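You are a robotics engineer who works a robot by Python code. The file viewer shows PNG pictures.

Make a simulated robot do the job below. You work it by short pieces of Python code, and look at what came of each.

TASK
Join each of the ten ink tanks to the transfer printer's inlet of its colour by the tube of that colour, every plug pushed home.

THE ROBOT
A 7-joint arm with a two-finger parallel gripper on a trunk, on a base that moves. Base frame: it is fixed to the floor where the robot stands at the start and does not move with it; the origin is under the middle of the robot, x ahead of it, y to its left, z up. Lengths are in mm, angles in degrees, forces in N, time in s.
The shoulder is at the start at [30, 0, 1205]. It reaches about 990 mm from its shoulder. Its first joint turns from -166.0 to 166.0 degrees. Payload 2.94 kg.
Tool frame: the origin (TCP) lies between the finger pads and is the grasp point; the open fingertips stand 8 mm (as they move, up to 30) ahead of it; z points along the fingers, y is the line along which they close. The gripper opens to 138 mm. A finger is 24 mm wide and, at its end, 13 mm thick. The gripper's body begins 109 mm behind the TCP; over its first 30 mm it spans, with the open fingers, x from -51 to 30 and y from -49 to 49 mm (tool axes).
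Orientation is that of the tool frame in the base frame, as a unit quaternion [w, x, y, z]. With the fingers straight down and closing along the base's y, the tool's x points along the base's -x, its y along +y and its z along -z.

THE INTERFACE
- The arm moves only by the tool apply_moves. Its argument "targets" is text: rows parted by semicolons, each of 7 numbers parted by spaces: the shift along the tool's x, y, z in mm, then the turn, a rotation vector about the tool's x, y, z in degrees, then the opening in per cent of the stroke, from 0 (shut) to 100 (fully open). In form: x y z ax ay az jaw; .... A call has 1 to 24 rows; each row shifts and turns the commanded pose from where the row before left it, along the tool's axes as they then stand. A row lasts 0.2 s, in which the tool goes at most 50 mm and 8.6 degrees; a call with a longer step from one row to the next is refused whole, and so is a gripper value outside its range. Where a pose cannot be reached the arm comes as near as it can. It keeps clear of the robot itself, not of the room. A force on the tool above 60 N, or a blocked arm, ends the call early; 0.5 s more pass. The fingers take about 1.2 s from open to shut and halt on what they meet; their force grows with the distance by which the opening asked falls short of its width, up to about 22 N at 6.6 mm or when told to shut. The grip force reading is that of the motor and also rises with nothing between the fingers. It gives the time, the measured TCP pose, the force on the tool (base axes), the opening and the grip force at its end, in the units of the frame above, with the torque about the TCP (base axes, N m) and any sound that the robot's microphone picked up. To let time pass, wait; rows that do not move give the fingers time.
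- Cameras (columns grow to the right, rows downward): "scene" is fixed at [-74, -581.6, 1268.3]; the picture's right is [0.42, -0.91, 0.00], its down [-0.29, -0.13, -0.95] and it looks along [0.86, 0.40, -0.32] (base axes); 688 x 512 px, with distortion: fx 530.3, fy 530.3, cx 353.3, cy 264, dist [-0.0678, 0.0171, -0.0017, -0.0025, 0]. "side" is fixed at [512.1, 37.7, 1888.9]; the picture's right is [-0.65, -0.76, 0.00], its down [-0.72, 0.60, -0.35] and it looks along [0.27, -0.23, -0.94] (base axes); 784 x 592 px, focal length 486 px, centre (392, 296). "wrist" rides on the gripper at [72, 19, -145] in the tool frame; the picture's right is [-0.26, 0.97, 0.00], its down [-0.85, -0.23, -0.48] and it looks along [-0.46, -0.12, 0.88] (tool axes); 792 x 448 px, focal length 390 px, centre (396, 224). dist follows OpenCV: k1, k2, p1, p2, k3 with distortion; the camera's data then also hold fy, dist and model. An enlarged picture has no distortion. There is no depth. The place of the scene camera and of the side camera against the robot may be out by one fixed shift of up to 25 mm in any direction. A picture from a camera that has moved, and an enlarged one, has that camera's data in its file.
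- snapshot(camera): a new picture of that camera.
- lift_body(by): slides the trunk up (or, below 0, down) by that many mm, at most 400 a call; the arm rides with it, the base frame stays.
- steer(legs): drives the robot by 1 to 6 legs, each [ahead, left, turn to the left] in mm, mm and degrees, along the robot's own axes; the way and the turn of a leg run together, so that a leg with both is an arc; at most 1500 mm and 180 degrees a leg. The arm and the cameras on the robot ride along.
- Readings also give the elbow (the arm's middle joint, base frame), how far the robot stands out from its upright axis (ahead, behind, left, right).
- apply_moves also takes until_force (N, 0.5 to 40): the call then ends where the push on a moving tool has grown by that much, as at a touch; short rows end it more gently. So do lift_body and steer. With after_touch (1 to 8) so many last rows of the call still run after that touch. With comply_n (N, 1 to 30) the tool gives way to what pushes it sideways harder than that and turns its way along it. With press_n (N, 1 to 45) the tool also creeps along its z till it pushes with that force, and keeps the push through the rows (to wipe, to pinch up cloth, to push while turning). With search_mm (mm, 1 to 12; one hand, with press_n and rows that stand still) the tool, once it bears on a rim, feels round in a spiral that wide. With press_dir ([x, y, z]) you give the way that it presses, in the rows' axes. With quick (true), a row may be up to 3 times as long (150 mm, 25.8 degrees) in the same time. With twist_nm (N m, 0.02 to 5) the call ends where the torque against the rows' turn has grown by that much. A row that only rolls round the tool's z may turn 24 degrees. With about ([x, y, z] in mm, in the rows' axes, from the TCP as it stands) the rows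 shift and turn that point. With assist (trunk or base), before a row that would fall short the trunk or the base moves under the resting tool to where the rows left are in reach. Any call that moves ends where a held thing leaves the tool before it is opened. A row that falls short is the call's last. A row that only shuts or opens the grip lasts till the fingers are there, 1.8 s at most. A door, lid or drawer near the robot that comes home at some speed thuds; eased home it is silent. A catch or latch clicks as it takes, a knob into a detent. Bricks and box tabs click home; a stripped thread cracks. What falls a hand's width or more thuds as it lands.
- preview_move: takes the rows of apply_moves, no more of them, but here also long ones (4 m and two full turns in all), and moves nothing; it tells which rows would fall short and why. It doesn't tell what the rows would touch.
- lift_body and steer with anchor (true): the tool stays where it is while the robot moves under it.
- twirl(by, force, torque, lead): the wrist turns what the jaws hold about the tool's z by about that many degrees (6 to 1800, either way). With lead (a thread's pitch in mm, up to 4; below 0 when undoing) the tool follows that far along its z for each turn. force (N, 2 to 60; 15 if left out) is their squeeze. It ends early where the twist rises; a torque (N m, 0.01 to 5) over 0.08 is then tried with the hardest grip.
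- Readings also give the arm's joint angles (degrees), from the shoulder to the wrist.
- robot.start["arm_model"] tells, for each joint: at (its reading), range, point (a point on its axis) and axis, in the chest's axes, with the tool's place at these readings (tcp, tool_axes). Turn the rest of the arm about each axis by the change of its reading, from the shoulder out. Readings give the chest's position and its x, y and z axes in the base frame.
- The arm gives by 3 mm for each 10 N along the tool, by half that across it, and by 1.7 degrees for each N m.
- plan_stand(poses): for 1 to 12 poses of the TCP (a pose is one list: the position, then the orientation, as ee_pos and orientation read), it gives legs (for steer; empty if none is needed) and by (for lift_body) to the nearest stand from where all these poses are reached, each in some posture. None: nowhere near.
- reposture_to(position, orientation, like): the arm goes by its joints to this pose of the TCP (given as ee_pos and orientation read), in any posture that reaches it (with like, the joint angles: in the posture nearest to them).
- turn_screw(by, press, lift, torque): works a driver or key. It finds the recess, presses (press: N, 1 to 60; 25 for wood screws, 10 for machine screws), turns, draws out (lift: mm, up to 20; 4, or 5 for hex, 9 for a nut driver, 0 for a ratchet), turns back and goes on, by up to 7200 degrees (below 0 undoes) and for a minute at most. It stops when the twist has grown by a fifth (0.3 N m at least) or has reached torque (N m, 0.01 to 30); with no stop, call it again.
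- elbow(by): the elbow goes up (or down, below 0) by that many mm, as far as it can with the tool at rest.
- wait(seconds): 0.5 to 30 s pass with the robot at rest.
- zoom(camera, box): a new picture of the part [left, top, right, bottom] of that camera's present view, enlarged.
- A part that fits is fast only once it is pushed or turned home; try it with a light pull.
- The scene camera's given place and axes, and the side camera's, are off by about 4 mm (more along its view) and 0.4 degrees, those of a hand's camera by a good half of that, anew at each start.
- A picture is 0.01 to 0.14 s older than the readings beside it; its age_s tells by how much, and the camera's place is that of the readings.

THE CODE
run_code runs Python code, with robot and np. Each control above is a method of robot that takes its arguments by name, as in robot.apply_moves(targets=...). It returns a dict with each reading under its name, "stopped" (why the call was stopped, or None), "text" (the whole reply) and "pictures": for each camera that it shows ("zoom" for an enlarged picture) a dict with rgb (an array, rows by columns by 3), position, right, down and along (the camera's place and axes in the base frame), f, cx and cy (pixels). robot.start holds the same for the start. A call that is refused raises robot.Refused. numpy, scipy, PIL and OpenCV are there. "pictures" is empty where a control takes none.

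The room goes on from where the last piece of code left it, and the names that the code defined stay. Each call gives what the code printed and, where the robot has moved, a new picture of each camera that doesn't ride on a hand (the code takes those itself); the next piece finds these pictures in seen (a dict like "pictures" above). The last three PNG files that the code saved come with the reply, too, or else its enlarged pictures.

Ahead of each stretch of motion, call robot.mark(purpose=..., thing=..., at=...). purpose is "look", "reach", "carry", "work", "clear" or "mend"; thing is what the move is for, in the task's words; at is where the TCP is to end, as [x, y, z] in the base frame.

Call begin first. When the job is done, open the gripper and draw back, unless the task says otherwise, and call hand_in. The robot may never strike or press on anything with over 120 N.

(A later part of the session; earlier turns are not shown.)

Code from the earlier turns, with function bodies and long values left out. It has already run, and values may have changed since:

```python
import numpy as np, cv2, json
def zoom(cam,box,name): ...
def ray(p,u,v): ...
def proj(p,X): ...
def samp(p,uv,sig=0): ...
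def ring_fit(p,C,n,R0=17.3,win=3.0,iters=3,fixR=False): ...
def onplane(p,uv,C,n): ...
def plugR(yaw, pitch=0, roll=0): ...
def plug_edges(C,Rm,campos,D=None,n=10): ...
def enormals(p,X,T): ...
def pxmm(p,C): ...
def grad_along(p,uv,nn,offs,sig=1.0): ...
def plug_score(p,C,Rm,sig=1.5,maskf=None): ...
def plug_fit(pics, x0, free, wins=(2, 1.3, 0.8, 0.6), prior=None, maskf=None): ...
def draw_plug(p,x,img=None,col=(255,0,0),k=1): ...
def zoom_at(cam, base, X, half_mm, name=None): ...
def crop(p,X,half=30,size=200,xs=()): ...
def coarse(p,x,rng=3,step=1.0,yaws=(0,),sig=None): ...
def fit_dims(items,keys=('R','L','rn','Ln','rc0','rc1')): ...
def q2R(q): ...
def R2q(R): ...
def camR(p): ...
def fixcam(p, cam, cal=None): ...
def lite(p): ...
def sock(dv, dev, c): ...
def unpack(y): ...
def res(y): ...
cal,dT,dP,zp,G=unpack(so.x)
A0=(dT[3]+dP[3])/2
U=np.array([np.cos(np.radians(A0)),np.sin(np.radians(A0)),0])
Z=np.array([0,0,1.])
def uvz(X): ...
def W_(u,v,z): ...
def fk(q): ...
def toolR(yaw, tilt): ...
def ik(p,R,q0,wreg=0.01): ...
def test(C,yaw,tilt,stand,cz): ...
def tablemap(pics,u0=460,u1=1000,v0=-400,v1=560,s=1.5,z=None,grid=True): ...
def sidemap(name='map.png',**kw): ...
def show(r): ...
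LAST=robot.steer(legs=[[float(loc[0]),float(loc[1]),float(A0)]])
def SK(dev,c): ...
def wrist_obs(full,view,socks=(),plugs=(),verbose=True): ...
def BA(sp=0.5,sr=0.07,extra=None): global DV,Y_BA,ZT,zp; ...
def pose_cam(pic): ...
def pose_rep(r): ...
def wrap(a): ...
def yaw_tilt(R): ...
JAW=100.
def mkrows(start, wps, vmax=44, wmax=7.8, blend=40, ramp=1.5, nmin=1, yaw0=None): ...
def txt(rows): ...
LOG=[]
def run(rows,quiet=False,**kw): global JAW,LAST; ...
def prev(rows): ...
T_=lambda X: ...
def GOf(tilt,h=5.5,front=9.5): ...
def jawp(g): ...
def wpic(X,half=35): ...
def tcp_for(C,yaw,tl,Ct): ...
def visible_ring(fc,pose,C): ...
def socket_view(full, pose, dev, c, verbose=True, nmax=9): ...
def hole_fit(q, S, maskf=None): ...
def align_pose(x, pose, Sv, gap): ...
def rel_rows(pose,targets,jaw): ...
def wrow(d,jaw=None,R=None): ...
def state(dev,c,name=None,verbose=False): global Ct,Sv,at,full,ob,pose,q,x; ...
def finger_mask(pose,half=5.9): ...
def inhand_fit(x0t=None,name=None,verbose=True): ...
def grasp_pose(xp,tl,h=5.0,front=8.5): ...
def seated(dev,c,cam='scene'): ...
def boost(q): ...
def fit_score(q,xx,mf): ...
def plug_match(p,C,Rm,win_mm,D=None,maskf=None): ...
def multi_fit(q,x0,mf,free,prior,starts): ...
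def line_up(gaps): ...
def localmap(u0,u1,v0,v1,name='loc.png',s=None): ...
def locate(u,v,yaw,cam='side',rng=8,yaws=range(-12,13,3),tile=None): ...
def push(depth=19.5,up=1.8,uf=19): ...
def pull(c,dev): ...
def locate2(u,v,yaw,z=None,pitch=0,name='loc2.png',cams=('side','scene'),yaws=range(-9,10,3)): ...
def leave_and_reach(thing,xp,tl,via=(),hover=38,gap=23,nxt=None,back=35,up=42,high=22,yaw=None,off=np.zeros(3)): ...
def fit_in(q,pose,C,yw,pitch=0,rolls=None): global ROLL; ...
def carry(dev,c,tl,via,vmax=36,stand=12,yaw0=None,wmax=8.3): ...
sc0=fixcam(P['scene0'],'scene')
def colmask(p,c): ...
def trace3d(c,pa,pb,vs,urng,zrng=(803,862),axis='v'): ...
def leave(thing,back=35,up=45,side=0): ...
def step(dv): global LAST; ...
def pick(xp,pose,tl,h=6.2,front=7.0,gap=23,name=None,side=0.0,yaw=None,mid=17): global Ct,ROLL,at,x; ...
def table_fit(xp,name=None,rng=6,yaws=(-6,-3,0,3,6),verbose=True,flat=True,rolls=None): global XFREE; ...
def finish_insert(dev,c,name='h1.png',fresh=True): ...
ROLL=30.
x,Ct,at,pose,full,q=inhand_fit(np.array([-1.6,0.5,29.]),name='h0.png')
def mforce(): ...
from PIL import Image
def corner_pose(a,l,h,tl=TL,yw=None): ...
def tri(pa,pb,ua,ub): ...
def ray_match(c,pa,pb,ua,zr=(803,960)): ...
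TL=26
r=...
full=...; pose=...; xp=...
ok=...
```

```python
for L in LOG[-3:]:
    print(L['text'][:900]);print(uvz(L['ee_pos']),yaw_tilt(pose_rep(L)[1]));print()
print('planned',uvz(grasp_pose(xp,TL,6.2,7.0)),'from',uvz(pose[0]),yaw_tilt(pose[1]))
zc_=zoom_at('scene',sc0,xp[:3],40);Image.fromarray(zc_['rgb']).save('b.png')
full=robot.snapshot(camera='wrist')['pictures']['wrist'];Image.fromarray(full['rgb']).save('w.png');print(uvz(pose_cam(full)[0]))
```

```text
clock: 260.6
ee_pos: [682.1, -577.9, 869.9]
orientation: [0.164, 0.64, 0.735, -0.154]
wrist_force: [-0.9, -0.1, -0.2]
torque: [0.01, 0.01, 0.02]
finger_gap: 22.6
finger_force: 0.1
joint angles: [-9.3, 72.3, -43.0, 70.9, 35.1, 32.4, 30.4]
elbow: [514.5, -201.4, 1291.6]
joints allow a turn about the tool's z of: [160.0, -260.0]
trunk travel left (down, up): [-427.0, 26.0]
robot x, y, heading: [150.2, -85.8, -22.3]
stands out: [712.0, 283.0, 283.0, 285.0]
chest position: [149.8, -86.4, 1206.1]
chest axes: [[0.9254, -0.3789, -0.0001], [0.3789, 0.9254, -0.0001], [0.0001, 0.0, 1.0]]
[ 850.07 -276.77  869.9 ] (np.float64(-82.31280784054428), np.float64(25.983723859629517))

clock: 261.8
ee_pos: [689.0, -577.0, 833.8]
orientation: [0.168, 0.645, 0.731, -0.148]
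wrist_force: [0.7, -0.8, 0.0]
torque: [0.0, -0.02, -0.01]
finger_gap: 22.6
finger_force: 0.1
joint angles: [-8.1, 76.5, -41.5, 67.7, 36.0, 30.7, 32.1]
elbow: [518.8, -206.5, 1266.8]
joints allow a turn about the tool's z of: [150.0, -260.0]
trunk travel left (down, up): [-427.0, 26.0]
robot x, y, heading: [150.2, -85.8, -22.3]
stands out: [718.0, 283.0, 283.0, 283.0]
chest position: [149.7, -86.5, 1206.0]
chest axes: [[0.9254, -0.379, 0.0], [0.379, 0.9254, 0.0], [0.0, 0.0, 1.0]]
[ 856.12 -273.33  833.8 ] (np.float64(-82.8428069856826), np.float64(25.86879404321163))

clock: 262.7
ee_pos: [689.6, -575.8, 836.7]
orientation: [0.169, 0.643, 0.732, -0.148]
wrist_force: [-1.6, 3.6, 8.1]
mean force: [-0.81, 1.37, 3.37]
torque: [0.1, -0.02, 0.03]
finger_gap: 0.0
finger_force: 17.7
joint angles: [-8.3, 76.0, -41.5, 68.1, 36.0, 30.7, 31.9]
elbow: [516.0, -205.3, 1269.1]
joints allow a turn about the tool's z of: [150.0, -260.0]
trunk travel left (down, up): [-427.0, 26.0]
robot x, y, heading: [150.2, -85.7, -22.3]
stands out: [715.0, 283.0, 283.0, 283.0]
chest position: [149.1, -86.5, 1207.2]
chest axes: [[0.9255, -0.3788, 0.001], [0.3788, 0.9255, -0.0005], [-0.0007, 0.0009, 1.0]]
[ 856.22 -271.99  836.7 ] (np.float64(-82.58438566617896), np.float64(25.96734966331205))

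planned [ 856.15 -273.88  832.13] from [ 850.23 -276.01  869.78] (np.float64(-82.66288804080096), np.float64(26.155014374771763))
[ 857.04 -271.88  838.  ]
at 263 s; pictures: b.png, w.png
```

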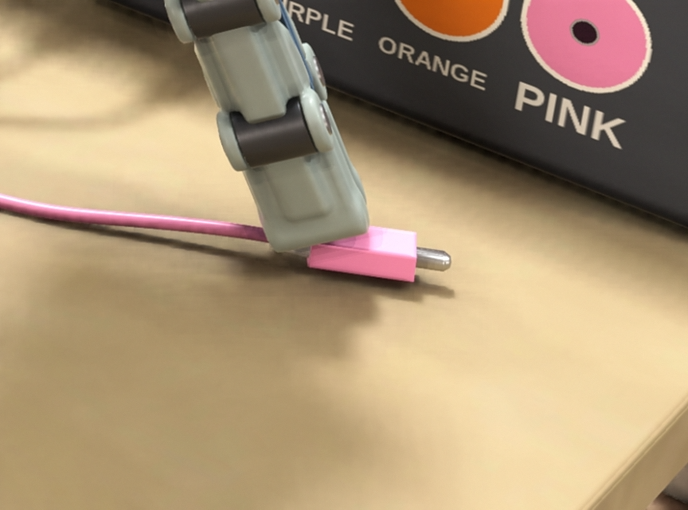

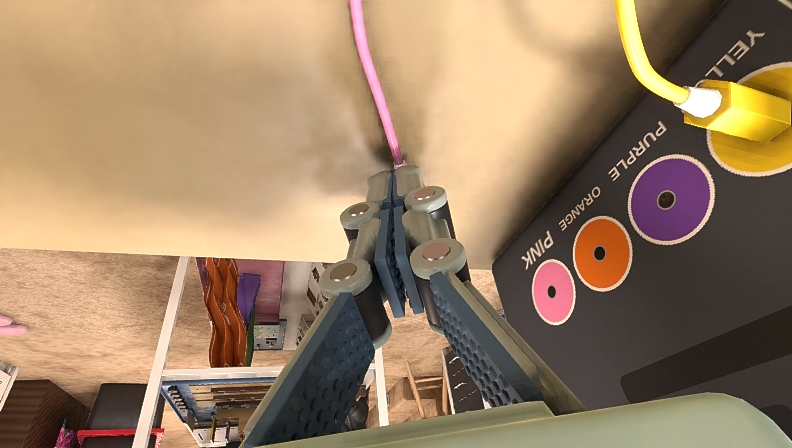

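```python
robot.mark(purpose='mend',thing="pink tube plug (for the printer's pink inlet)",at=grasp_pose(xp,TL,6.5,8).round().tolist())
run([wrow(4.5*Z,0),np.r_[np.zeros(6),jawp(23)]])
xp,pose,full,qq=table_fit(xp,'w.png',rng=4,yaws=(-3,0,3),rolls=(30,0))
xl=locate2(866,-290,-60,cams=('scene',),name='l.png')
print(uvz(pose[0]))
```

```text
t 263.5 stop None uvz [ 855.86 -273.22  838.2 ] F(uvz) [-0.82 -0.12  2.4 ] gap 23.3 0.0 q [-8.0, 76.0, -41.0, 68.0, 36.0, 30.0, 32.0]
  >> joints allow a turn about the tool's z of: [150.0, -260.0]
view shift [-1.56  1.51 -1.2 ] 2 | plug [ 864.79 -289.97  806.82] yaw -62.4 pitch -2.3 roll 25.8 q 0.37 | free [ 864.79 -289.96  806.84] pitch -2.2 q 0.36
located [ 870.22 -294.96  808.02] yaw -68.8 pitch 0.0 roll 48 q 0.42
[ 855.78 -272.55  837.67]
at 264 s; pictures: scene, side, w.png, l.png
```

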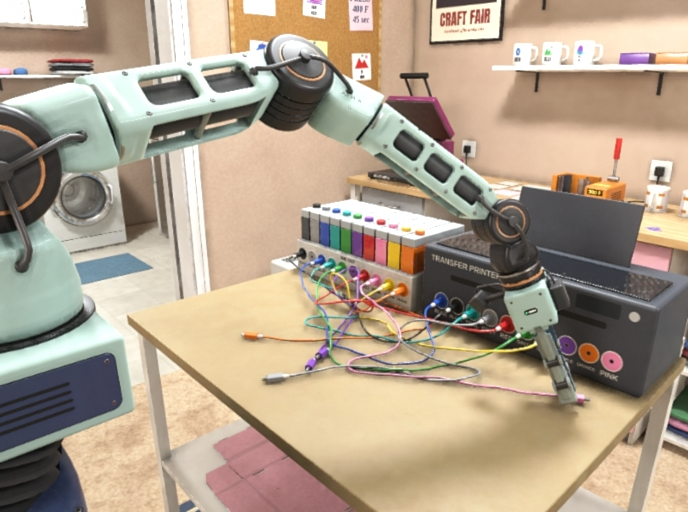

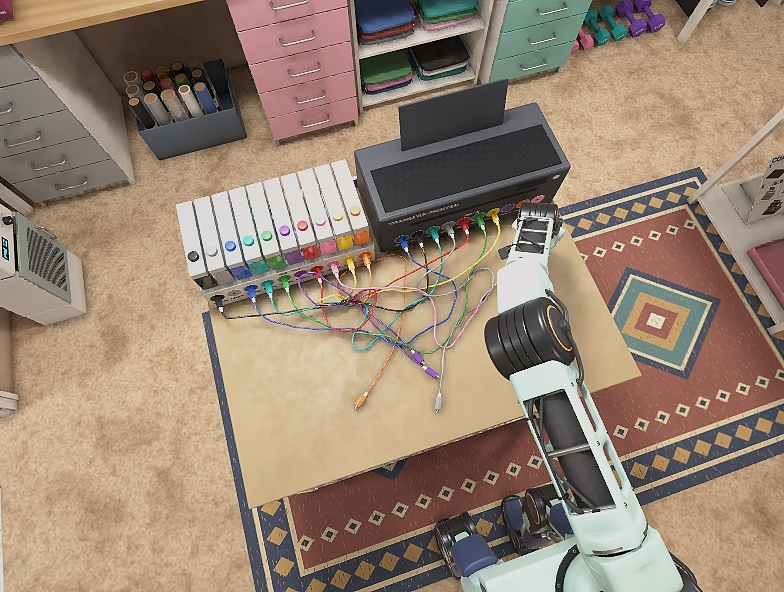

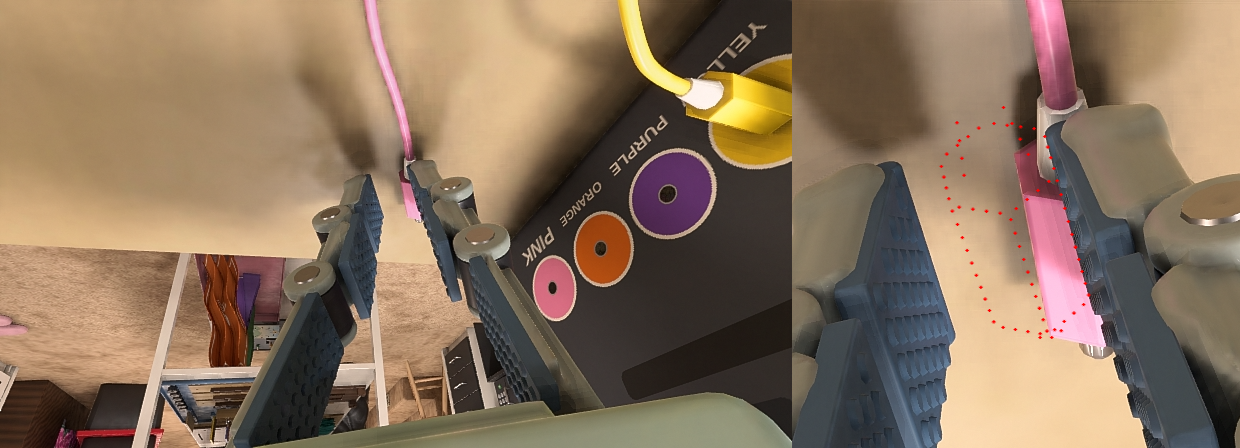

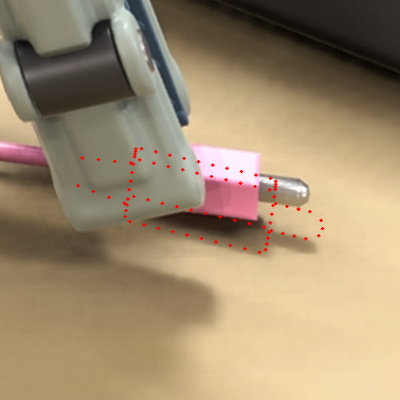

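```python
lv=pose[1][:,1]
run([wrow(6*Z),wrow(3*Z+5*lv),np.r_[np.zeros(6),JAW]])
x0=xp.copy();x0[:3]+=6*lv
xp,pose,full,qq=table_fit(x0,'w.png',rng=8,yaws=(-6,-3,0,3,6),rolls=(30,0))
xl=locate2(*uvz(xp[:3])[:2],wrap(xp[3]-A0),cams=('scene',),name='l.png')
print(uvz(pose[0]))
```

```text
t 264.3 stop None uvz [ 860.33 -270.42  845.2 ] F(uvz) [-0.74  2.07 -0.8 ] gap 22.5 0.0 q [-8.0, 76.0, -42.0, 68.0, 36.0, 32.0, 32.0]
  >> joints allow a turn about the tool's z of: [150.0, -260.0]
view shift [-0.51  0.21  0.07] 3 | plug [ 874.97 -289.47  808.08] yaw -63.4 pitch 0.1 roll 29.9 q 0.84 | free [ 875.08 -289.74  807.67] pitch 1.3 q 0.79
located [ 875.36 -289.96  808.02] yaw -62.8 pitch 0.0 roll 30 q 0.58
[ 861.05 -271.48  845.98]
at 264 s; pictures: scene, side, w.png, l.png
```

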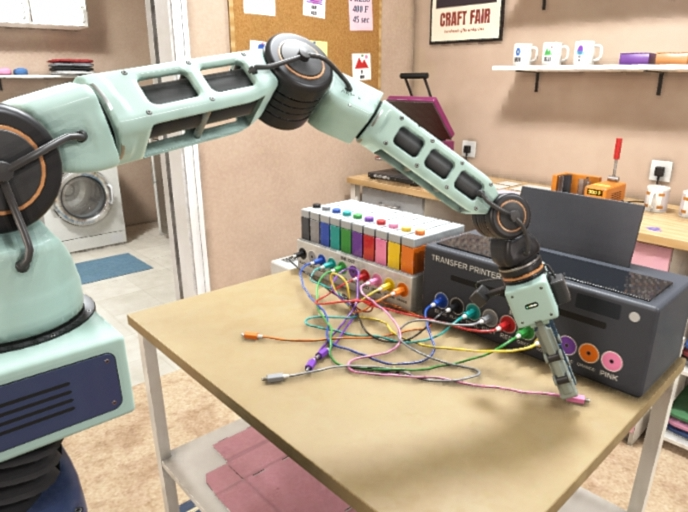

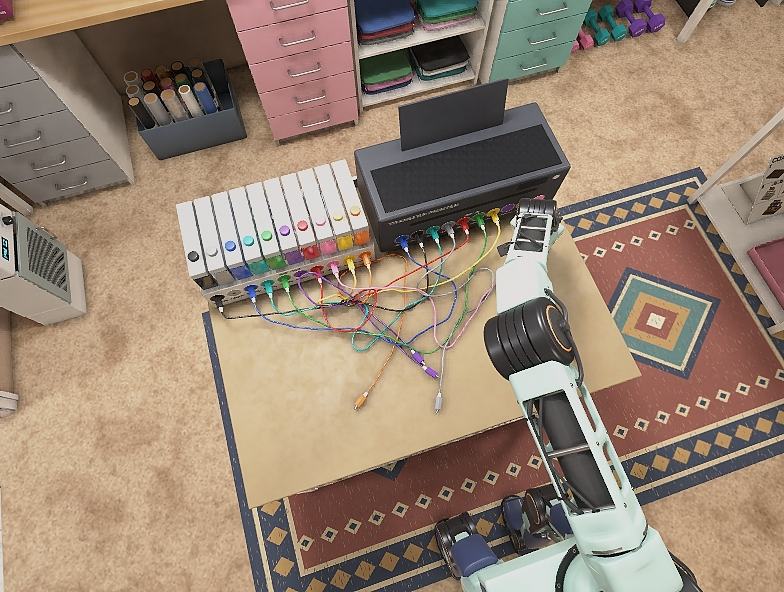

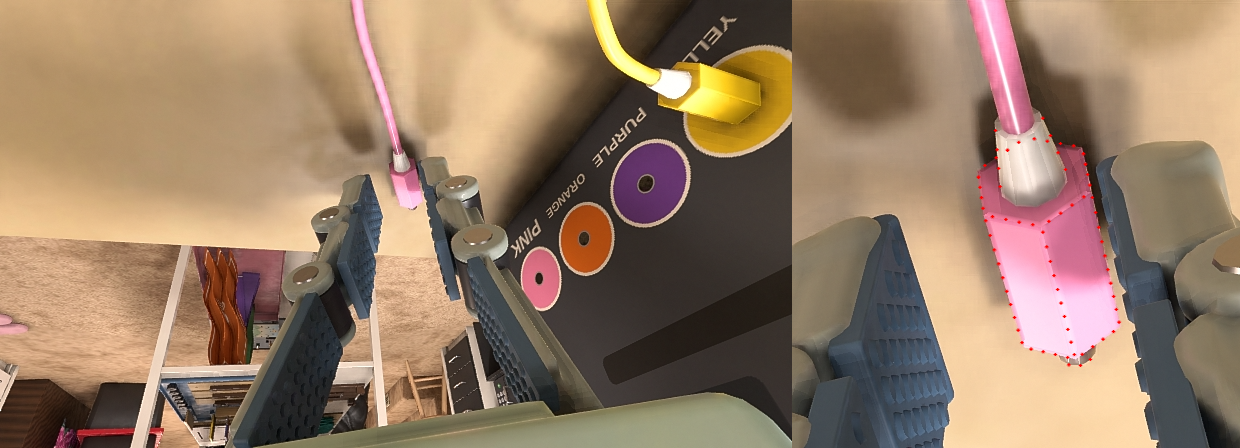

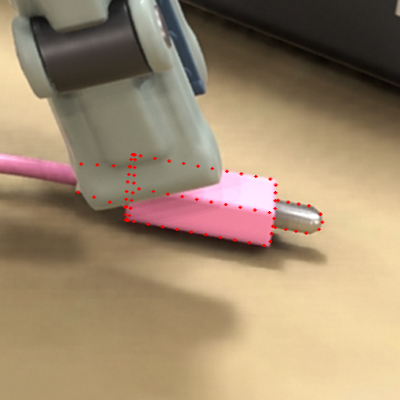

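```python
def pick(xp,pose,tl,h=6.6,front=8.0,gap=23,name=None,side=0.0,yaw=None,mid=17):
    global x,Ct,at,ROLL
    xq=xp.copy();y0=yaw_tilt(pose[1])[0];yw=y0+wrap((xp[3] if yaw is None else A0+yaw)-y0);xq[3]=yw;ROLL=xp[5]
    g=grasp_pose(xq,tl,h,front)+toolR(yw,tl)[:,1]*(side-0.4)
    rows=mkrows(pose,([(g+mid*Z,yw,tl,jawp(gap))] if mid else [])+[(g,yw,tl,jawp(gap))],vmax=16 if mid else 5,ramp=2)
    run(rows+[np.r_[np.zeros(6),jawp(gap)]],quiet=True)
    f=uvz(LAST['wrist_force']);print('down F',f)
    if LAST['stopped'] or f[2]>5: print('NOT CLOSED');return False
    x2,po,fu,q2=table_fit(xp,'pre.png',rng=3,yaws=(-3,0,3),rolls=(xp[5],))
    pz=0.5*(po[0][2]+LAST['ee_pos'][2]);xq=x2.copy() if q2>0.6 else xp.copy();xq[3]=yw;xq[2]=max(zp,min(xp[2],zp+20))
    d=grasp_pose(xq,tl,h,front)-po[0];da=d@plugR(yw)[:,0];dz=grasp_pose(xq,tl,h,front)[2]-pz
    print('left to go: along %.1f down %.1f'%(da,-dz))
    fix=np.zeros(3)
    if abs(da)>1.5: fix+=np.clip(da,-5,5)*plugR(yw)[:,0]
    if dz<-0.7 and f[2]<1.5: fix+=max(dz,-3)*Z
    run(([wrow(fix)] if fix.any() else [])+[np.zeros(7)])
    x,Ct,at,po,full,q=inhand_fit(GOf(tl,h,front),name=name)
    t=np.radians(tl);print('  h',round((12-Ct[0])*np.sin(t)+(28-Ct[2])*np.cos(t),1),'front',round((12+Ct[0])*np.cos(t)+(28-Ct[2])*np.sin(t),1))
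    return 12.5<LAST['finger_gap']<17 and abs(wrap(x[3]-yaw_tilt(po[1])[0]))<2.8
robot.mark(purpose='reach',thing="pink tube plug (for the printer's pink inlet)",at=grasp_pose(xp,TL,6.6,8).round().tolist())
g=grasp_pose(xp,TL,6.6,8.0)
ok=pick(xp,pose,TL,name='h.png',mid=10)
print(ok)
```

```text
down F [-0.93 -0.38  0.9 ]
view shift [-1.36  0.64  0.65] 2 | plug [ 874.13 -288.71  808.66] yaw -63.3 pitch 1.1 roll 30.2 q 0.83 | free [ 874.22 -288.94  808.49] pitch 1.1 q 0.83
left to go: along -0.2 down 0.1
t 265.8 stop None uvz [ 866.43 -276.35  831.5 ] F(uvz) [ 0.56 -0.31 -0.3 ] gap 15.3 21.5 q [-8.0, 79.0, -44.0, 63.0, 36.0, 34.0, 37.0]
  >> mean force: [-0.12, -0.32, 0.08] | joints allow a turn about the tool's z of: [150.0, -260.0]
in hand [-4.45  0.52 30.13] yaw 1.51 pitch 2.62 roll 31.7 q 0.87
  h 5.3 front 5.8
True
at 266 s; pictures: scene, side, pre.png, h.png
```

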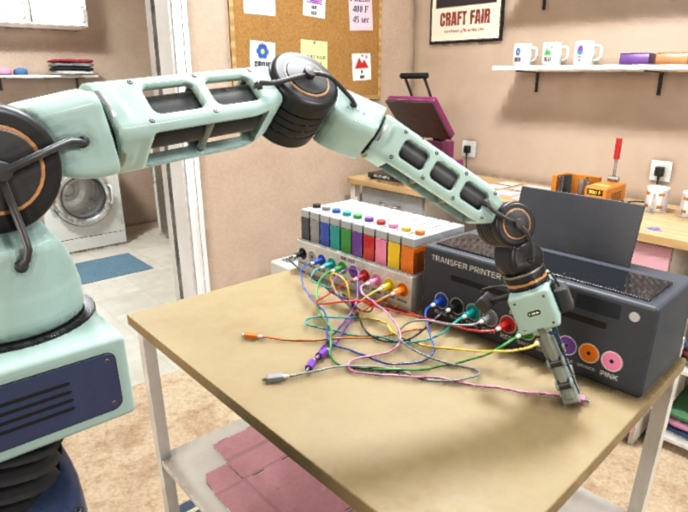

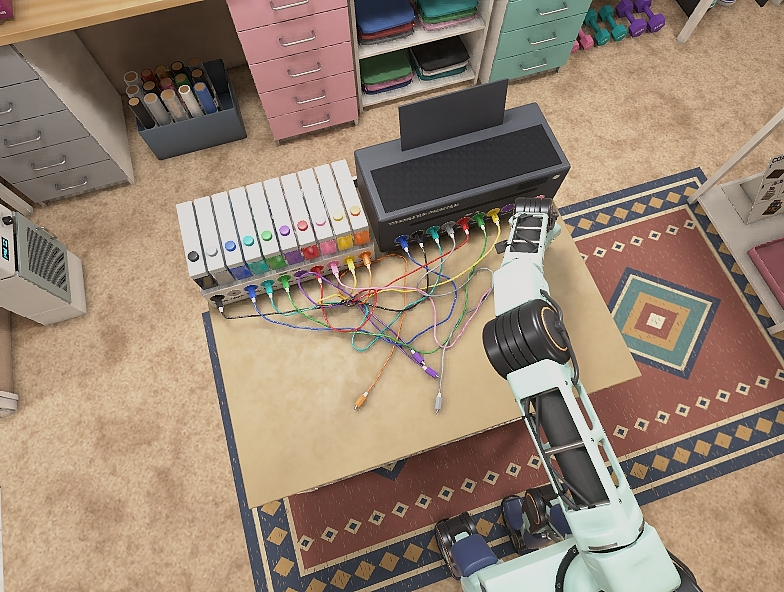

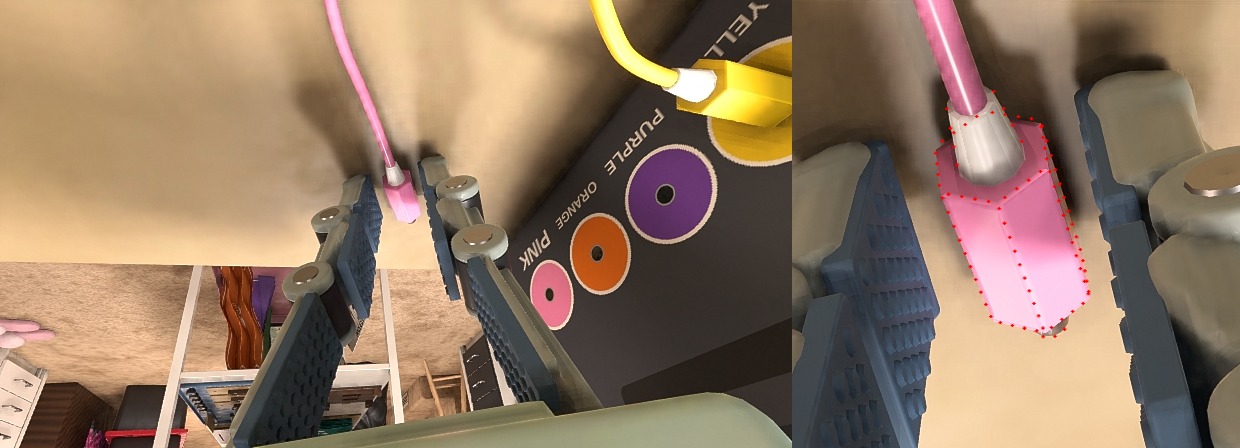

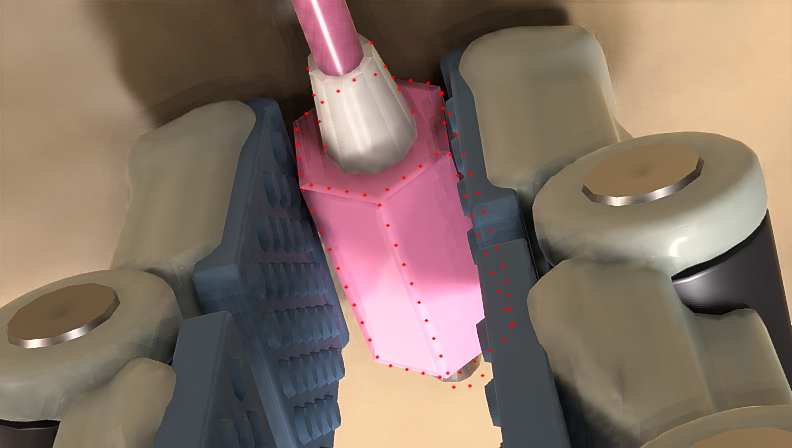

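```python
ok=carry('P','pink',TL-x[4]*0.6,[(877,-290,838,-55),(892,-301,853,-14)],vmax=24,stand=12)
if ok:
    e=state('P','pink','h1.png');Image.fromarray(full['rgb']).save('w.png')
    zc_=zoom_at('scene',sc0,x[:3],40);Image.fromarray(zc_['rgb']).save('b.png')
```

```text
t 268.4 stop None uvz [ 902.92 -309.83  876.3 ] F(uvz) [-0.65 -0.26 -0.6 ] gap 15.3 22.1 q [23.0, 70.0, -5.0, 55.0, 26.0, 35.0, -43.0]
  >> joints allow a turn about the tool's z of: [230.0, -160.0]
in hand [-3.83  0.28 29.32] yaw 0.1 pitch 0.04 roll 31.0 q 0.83
  tip-socket [-10.17  -0.13   0.07] centre-socket [-32.67  -0.15   0.05] yaw 0.0 pitch 0.0 tilt 24.5 nrings 3
at 269 s; pictures: scene, side, h1.png, w.png, b.png
```

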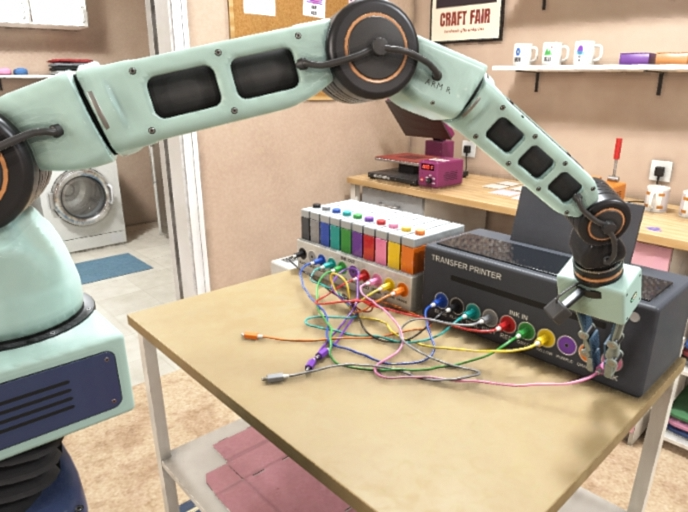

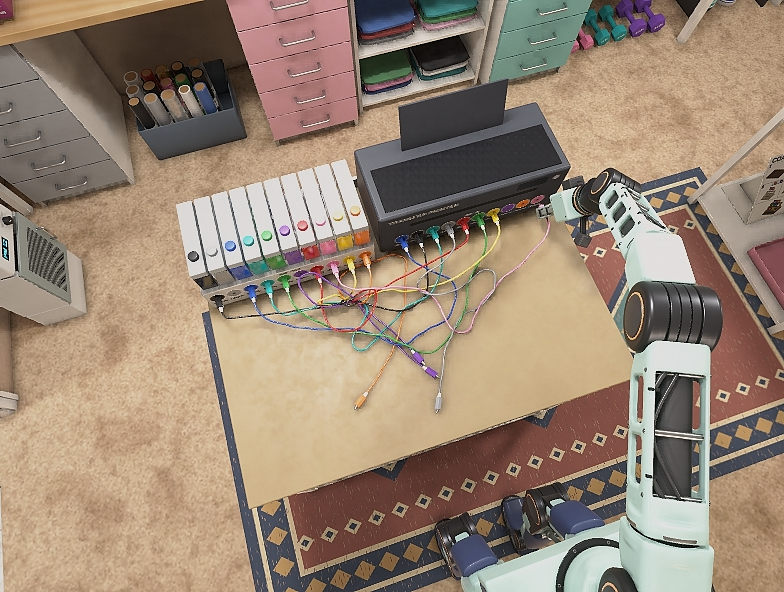

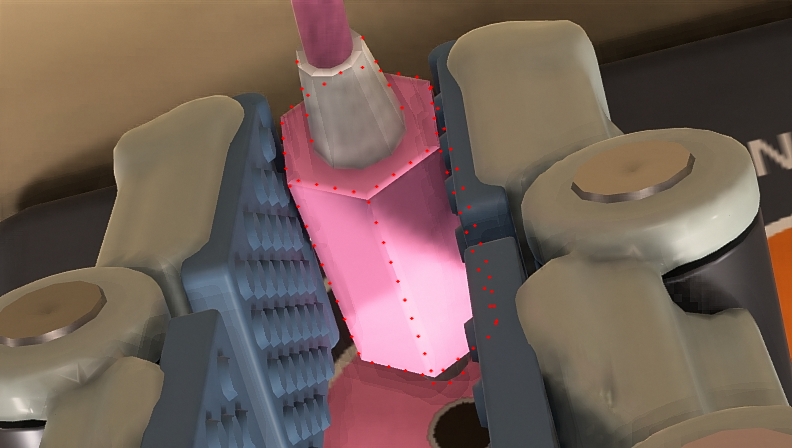

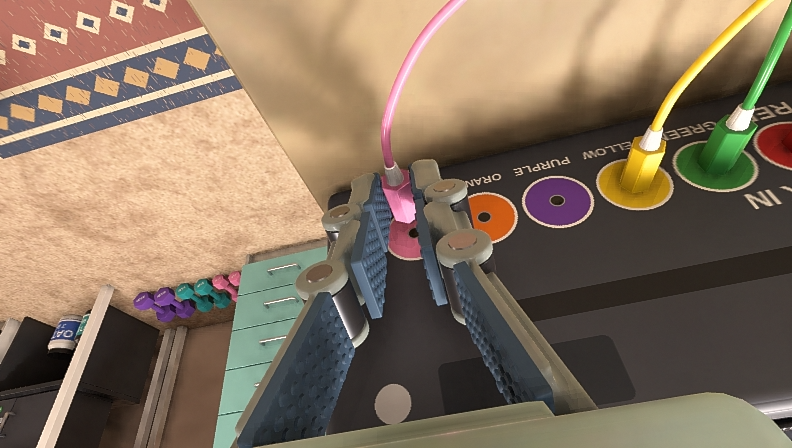

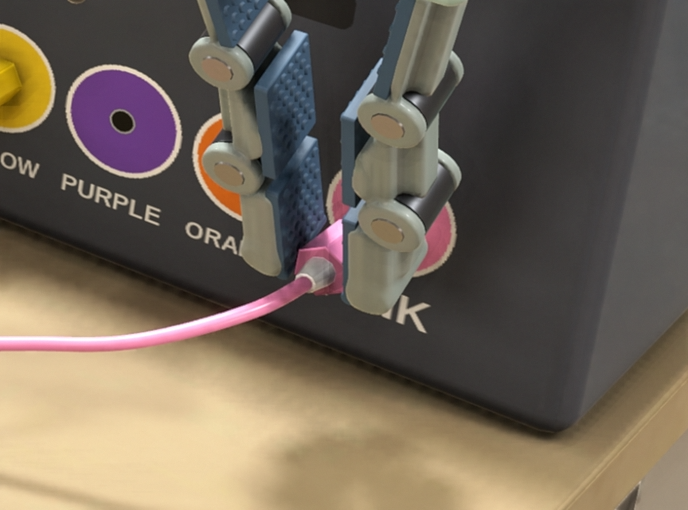

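```python
ok=finish_insert('P','pink',fresh=False);print(ok)
sidemap()
```

```text
in hand [-2.87  0.6  26.96] yaw 0.02 pitch -1.72 roll 30.9 q 0.84
  tip-socket [-3.47  0.99  0.62] centre-socket [-25.96   0.97   1.3 ] yaw 0.0 pitch -1.7 tilt 24.4 nrings 3
t 272.0 stop None uvz [ 924.33 -308.32  875.4 ] F(uvz) [-14.78   2.06   0.8 ] gap 15.3 22.3 q [23.0, 75.0, -6.0, 46.0, 26.0, 38.0, -40.0]
  >> joints allow a turn about the tool's z of: [220.0, -150.0] | heard: snap
in hand [-0.58  0.61 25.46] yaw 0.12 pitch -0.11 roll 30.6 q 0.88
  tip-socket [8.21 0.04 1.04] centre-socket [-14.29   0.01   1.09] yaw 0.1 pitch -0.1 tilt 25.2 nrings 3
t 273.1 stop None uvz [ 924.28 -307.91  874.7 ] F(uvz) [ 6.13 -0.19 -2.8 ] gap 15.3 22.4 q [23.0, 73.0, -5.0, 51.0, 26.0, 35.0, -42.0]
  >> mean force: [5.34, -3.13, -3.64] | joints allow a turn about the tool's z of: [230.0, -160.0]
pull holds 6.1
True
at 273 s; pictures: scene, side, map.png
```

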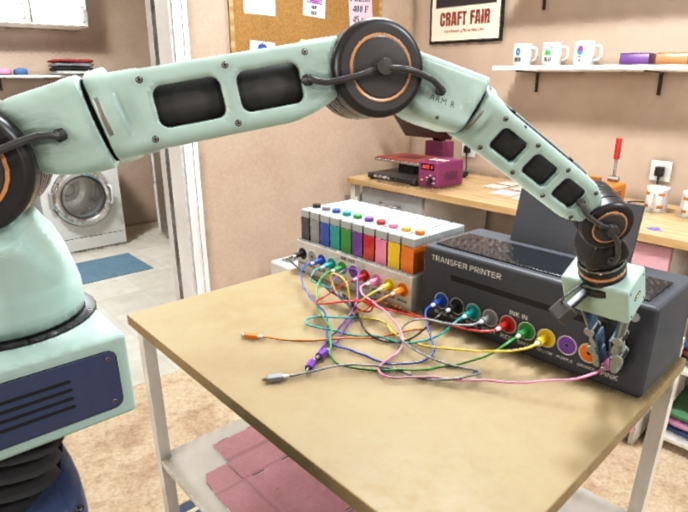

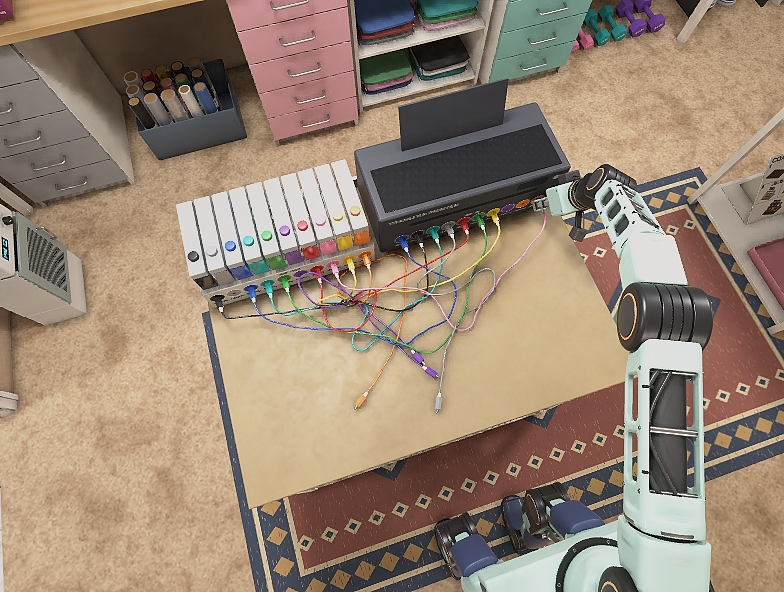

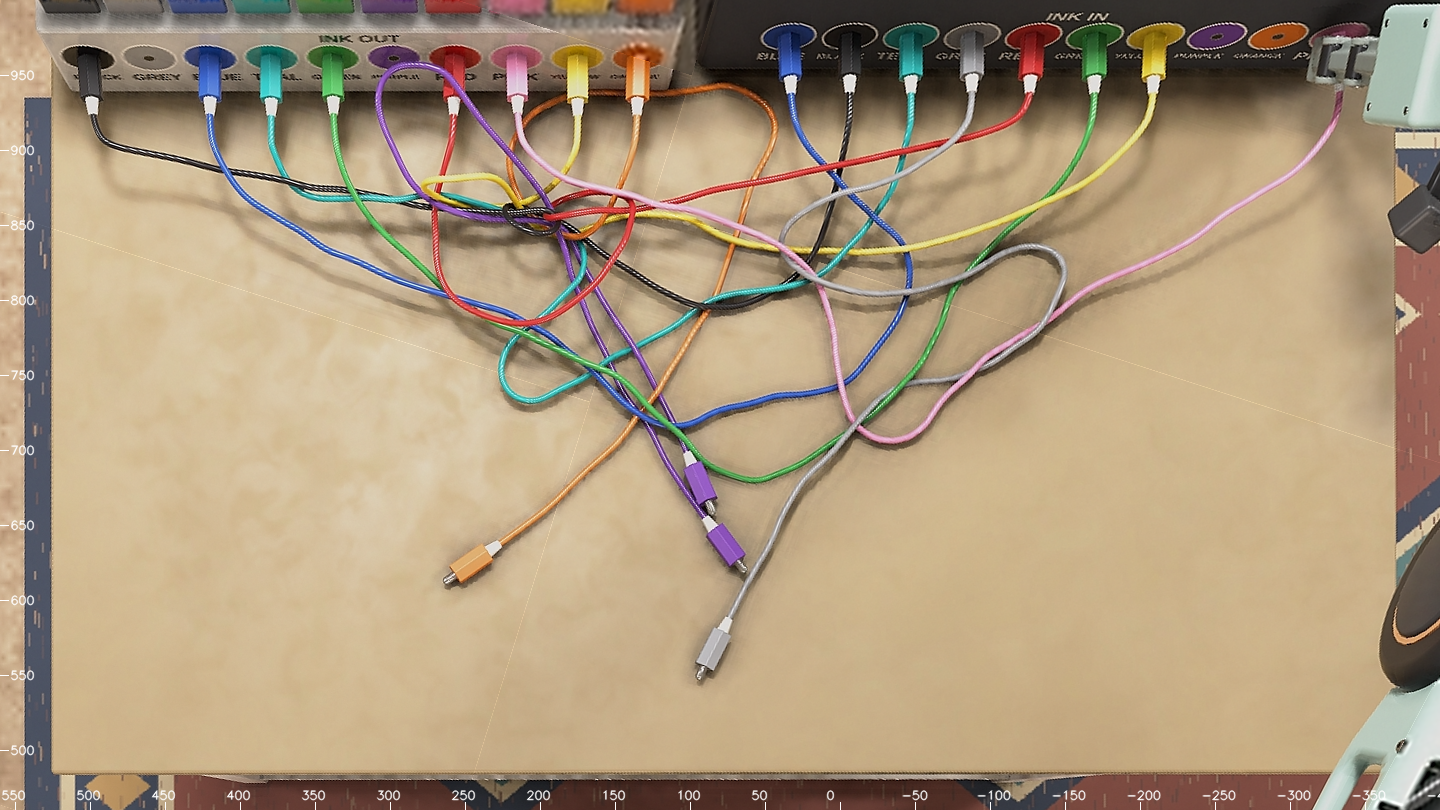

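```python
xp=locate2(625,248,128,cams=('side','scene'),name='l.png')
TL=24
r=leave_and_reach("pink tube plug in the printer's pink inlet",xp,TL,via=[(W_(820,-210,945),A0+25,TL,jawp(23)),(W_(700,90,945),A0+100,TL,jawp(23))],nxt="orange tube plug (for the printer's orange inlet)",back=35,up=42,hover=34)
if r and not r['stopped']:
    xp,pose,full,qq=table_fit(xp,'w.png',rng=4,yaws=(-3,0,3),rolls=(0,30))
```

```text
located [623.8  245.71 807.86] yaw 124.7 pitch -0.6 roll 29 q 0.63
t 278.7 stop None uvz [629.   232.76 871.9 ] F(uvz) [ 0.39 -0.16 -0.1 ] gap 22.8 0.1 q [4.0, 58.0, 30.0, 96.0, -4.0, 39.0, -106.0]
  >> joints allow a turn about the tool's z of: [320.0, -110.0]
view shift [0. 0. 0.] 0 | plug [624.96 244.51 808.02] yaw 124.7 pitch 0.5 roll 32.2 q 0.75 | free [624.21 245.98 806.18] pitch 1.3 q 0.8
at 279 s; pictures: scene, side, l.png, w.png
```

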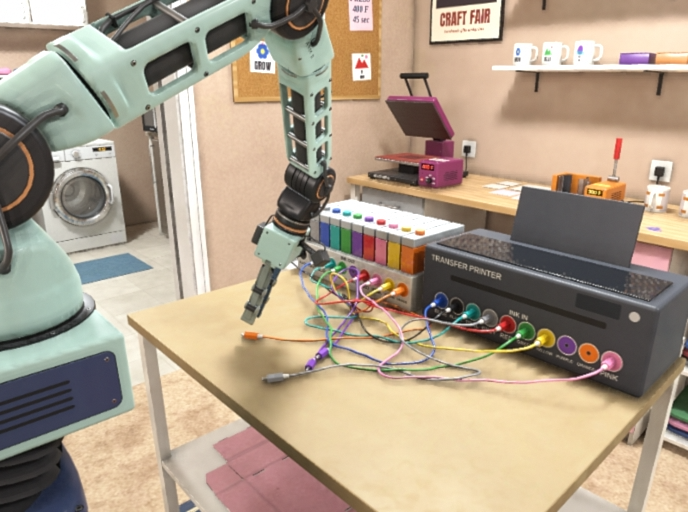

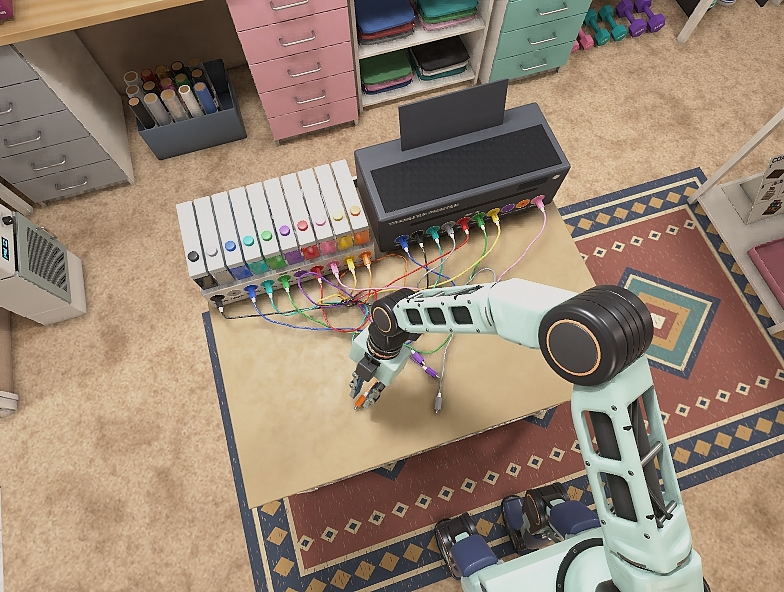

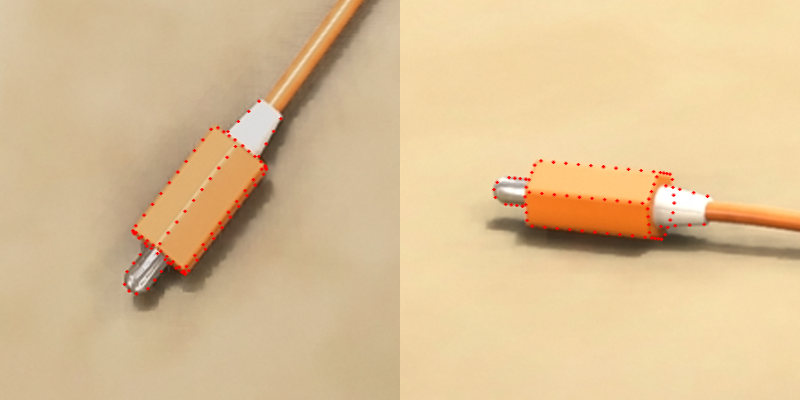

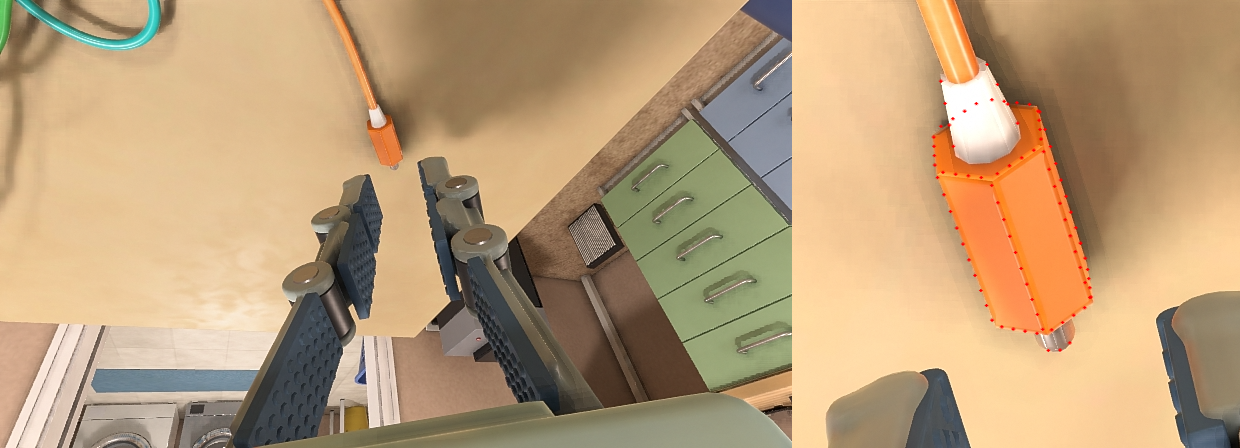

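```python
ok=pick(xp,pose,TL,name='h.png');print(ok)
```

```text
down F [-0.7  -0.93  1.8 ]
view shift [0. 0. 0.] 0 | plug [624.38 243.82 808.02] yaw 124.8 pitch 0.1 roll 30.2 q 0.78 | free [625.26 242.18 809.62] pitch -0.5 q 0.82
left to go: along 1.1 down 0.1
t 280.8 stop None uvz [632.8  232.69 830.7 ] F(uvz) [-0.72 -0.62  1.2 ] gap 15.0 21.6 q [2.0, 63.0, 29.0, 94.0, -5.0, 36.0, -106.0]
  >> mean force: [-0.21, 0.14, 1.78] | joints allow a turn about the tool's z of: [330.0, -100.0]
in hand [-3.65  0.71 26.36] yaw 1.03 pitch 0.1 roll 32.7 q 0.82
  h 7.9 front 8.3
True
at 281 s; pictures: scene, side, pre.png, h.png
```

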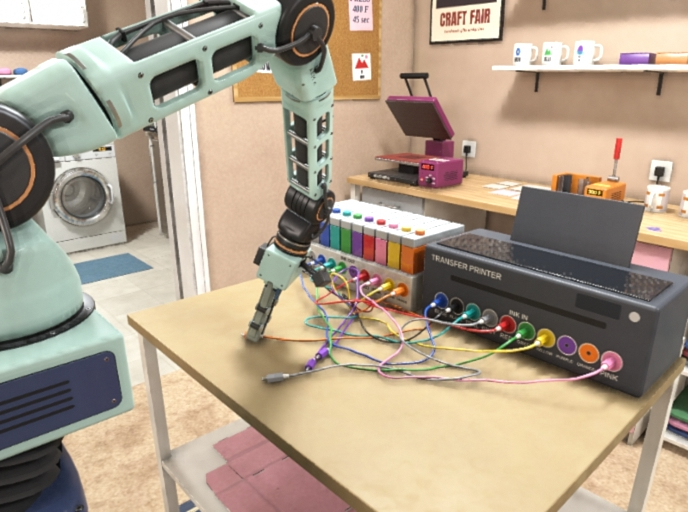

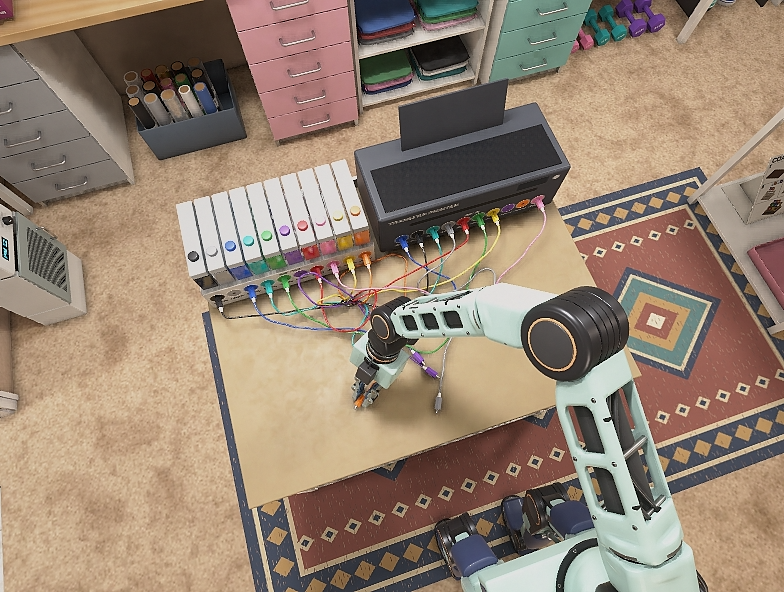

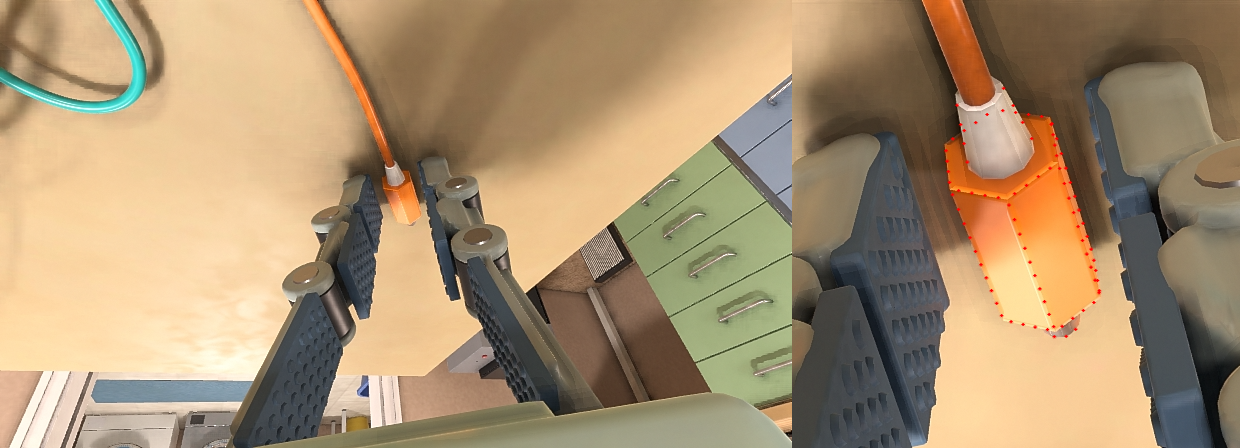

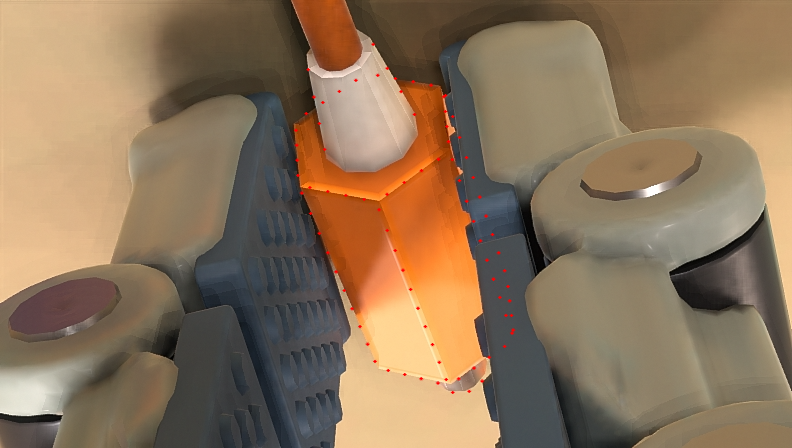

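```python
def carry_part(dev,c,tl,via,vmax=40,yaw0=None,wmax=8.3,**kw):
    S=SK(dev,c);nm='%s tube plug to the %s'%(c,c+' ink tank outlet' if dev=='T' else "printer's "+c+' inlet')
    robot.mark(purpose='carry',thing=nm,at=tcp_for(S-13.5*U,A0,tl,Ct).round().tolist())
    wps=[(tcp_for(W_(*v[:3]),A0+v[3],tl,Ct),A0+v[3],tl,0) for v in via]
    rows=mkrows(pose_rep(LAST),wps,vmax=vmax,ramp=2,yaw0=yaw0,wmax=wmax);pv=prev(rows)
    if pv!='every row is in reach': print(pv);return False
    if len(rows)>24:
        k=max(3,len(rows)-24);run(rows[:k],quiet=True,**kw);rows=rows[k:]
        if LAST['stopped']: return False
    run(rows,quiet=True,**kw);show(LAST)
    return not LAST['stopped']
ok=carry_part('P','orange',TL,[(630,236,860,120),(670,160,925,80),(725,30,935,30),(815,-170,905,-10)])
sidemap()
```

```text
t 285.0 stop None uvz [ 801.7  -169.29  925.4 ] F(uvz) [-0.24 -0.21  0.3 ] gap 15.0 21.5 q [6.0, 45.0, -12.0, 100.0, 39.0, 14.0, -38.0]
  >> joints allow a turn about the tool's z of: [230.0, -220.0]
at 285 s; pictures: scene, side, map.png
```

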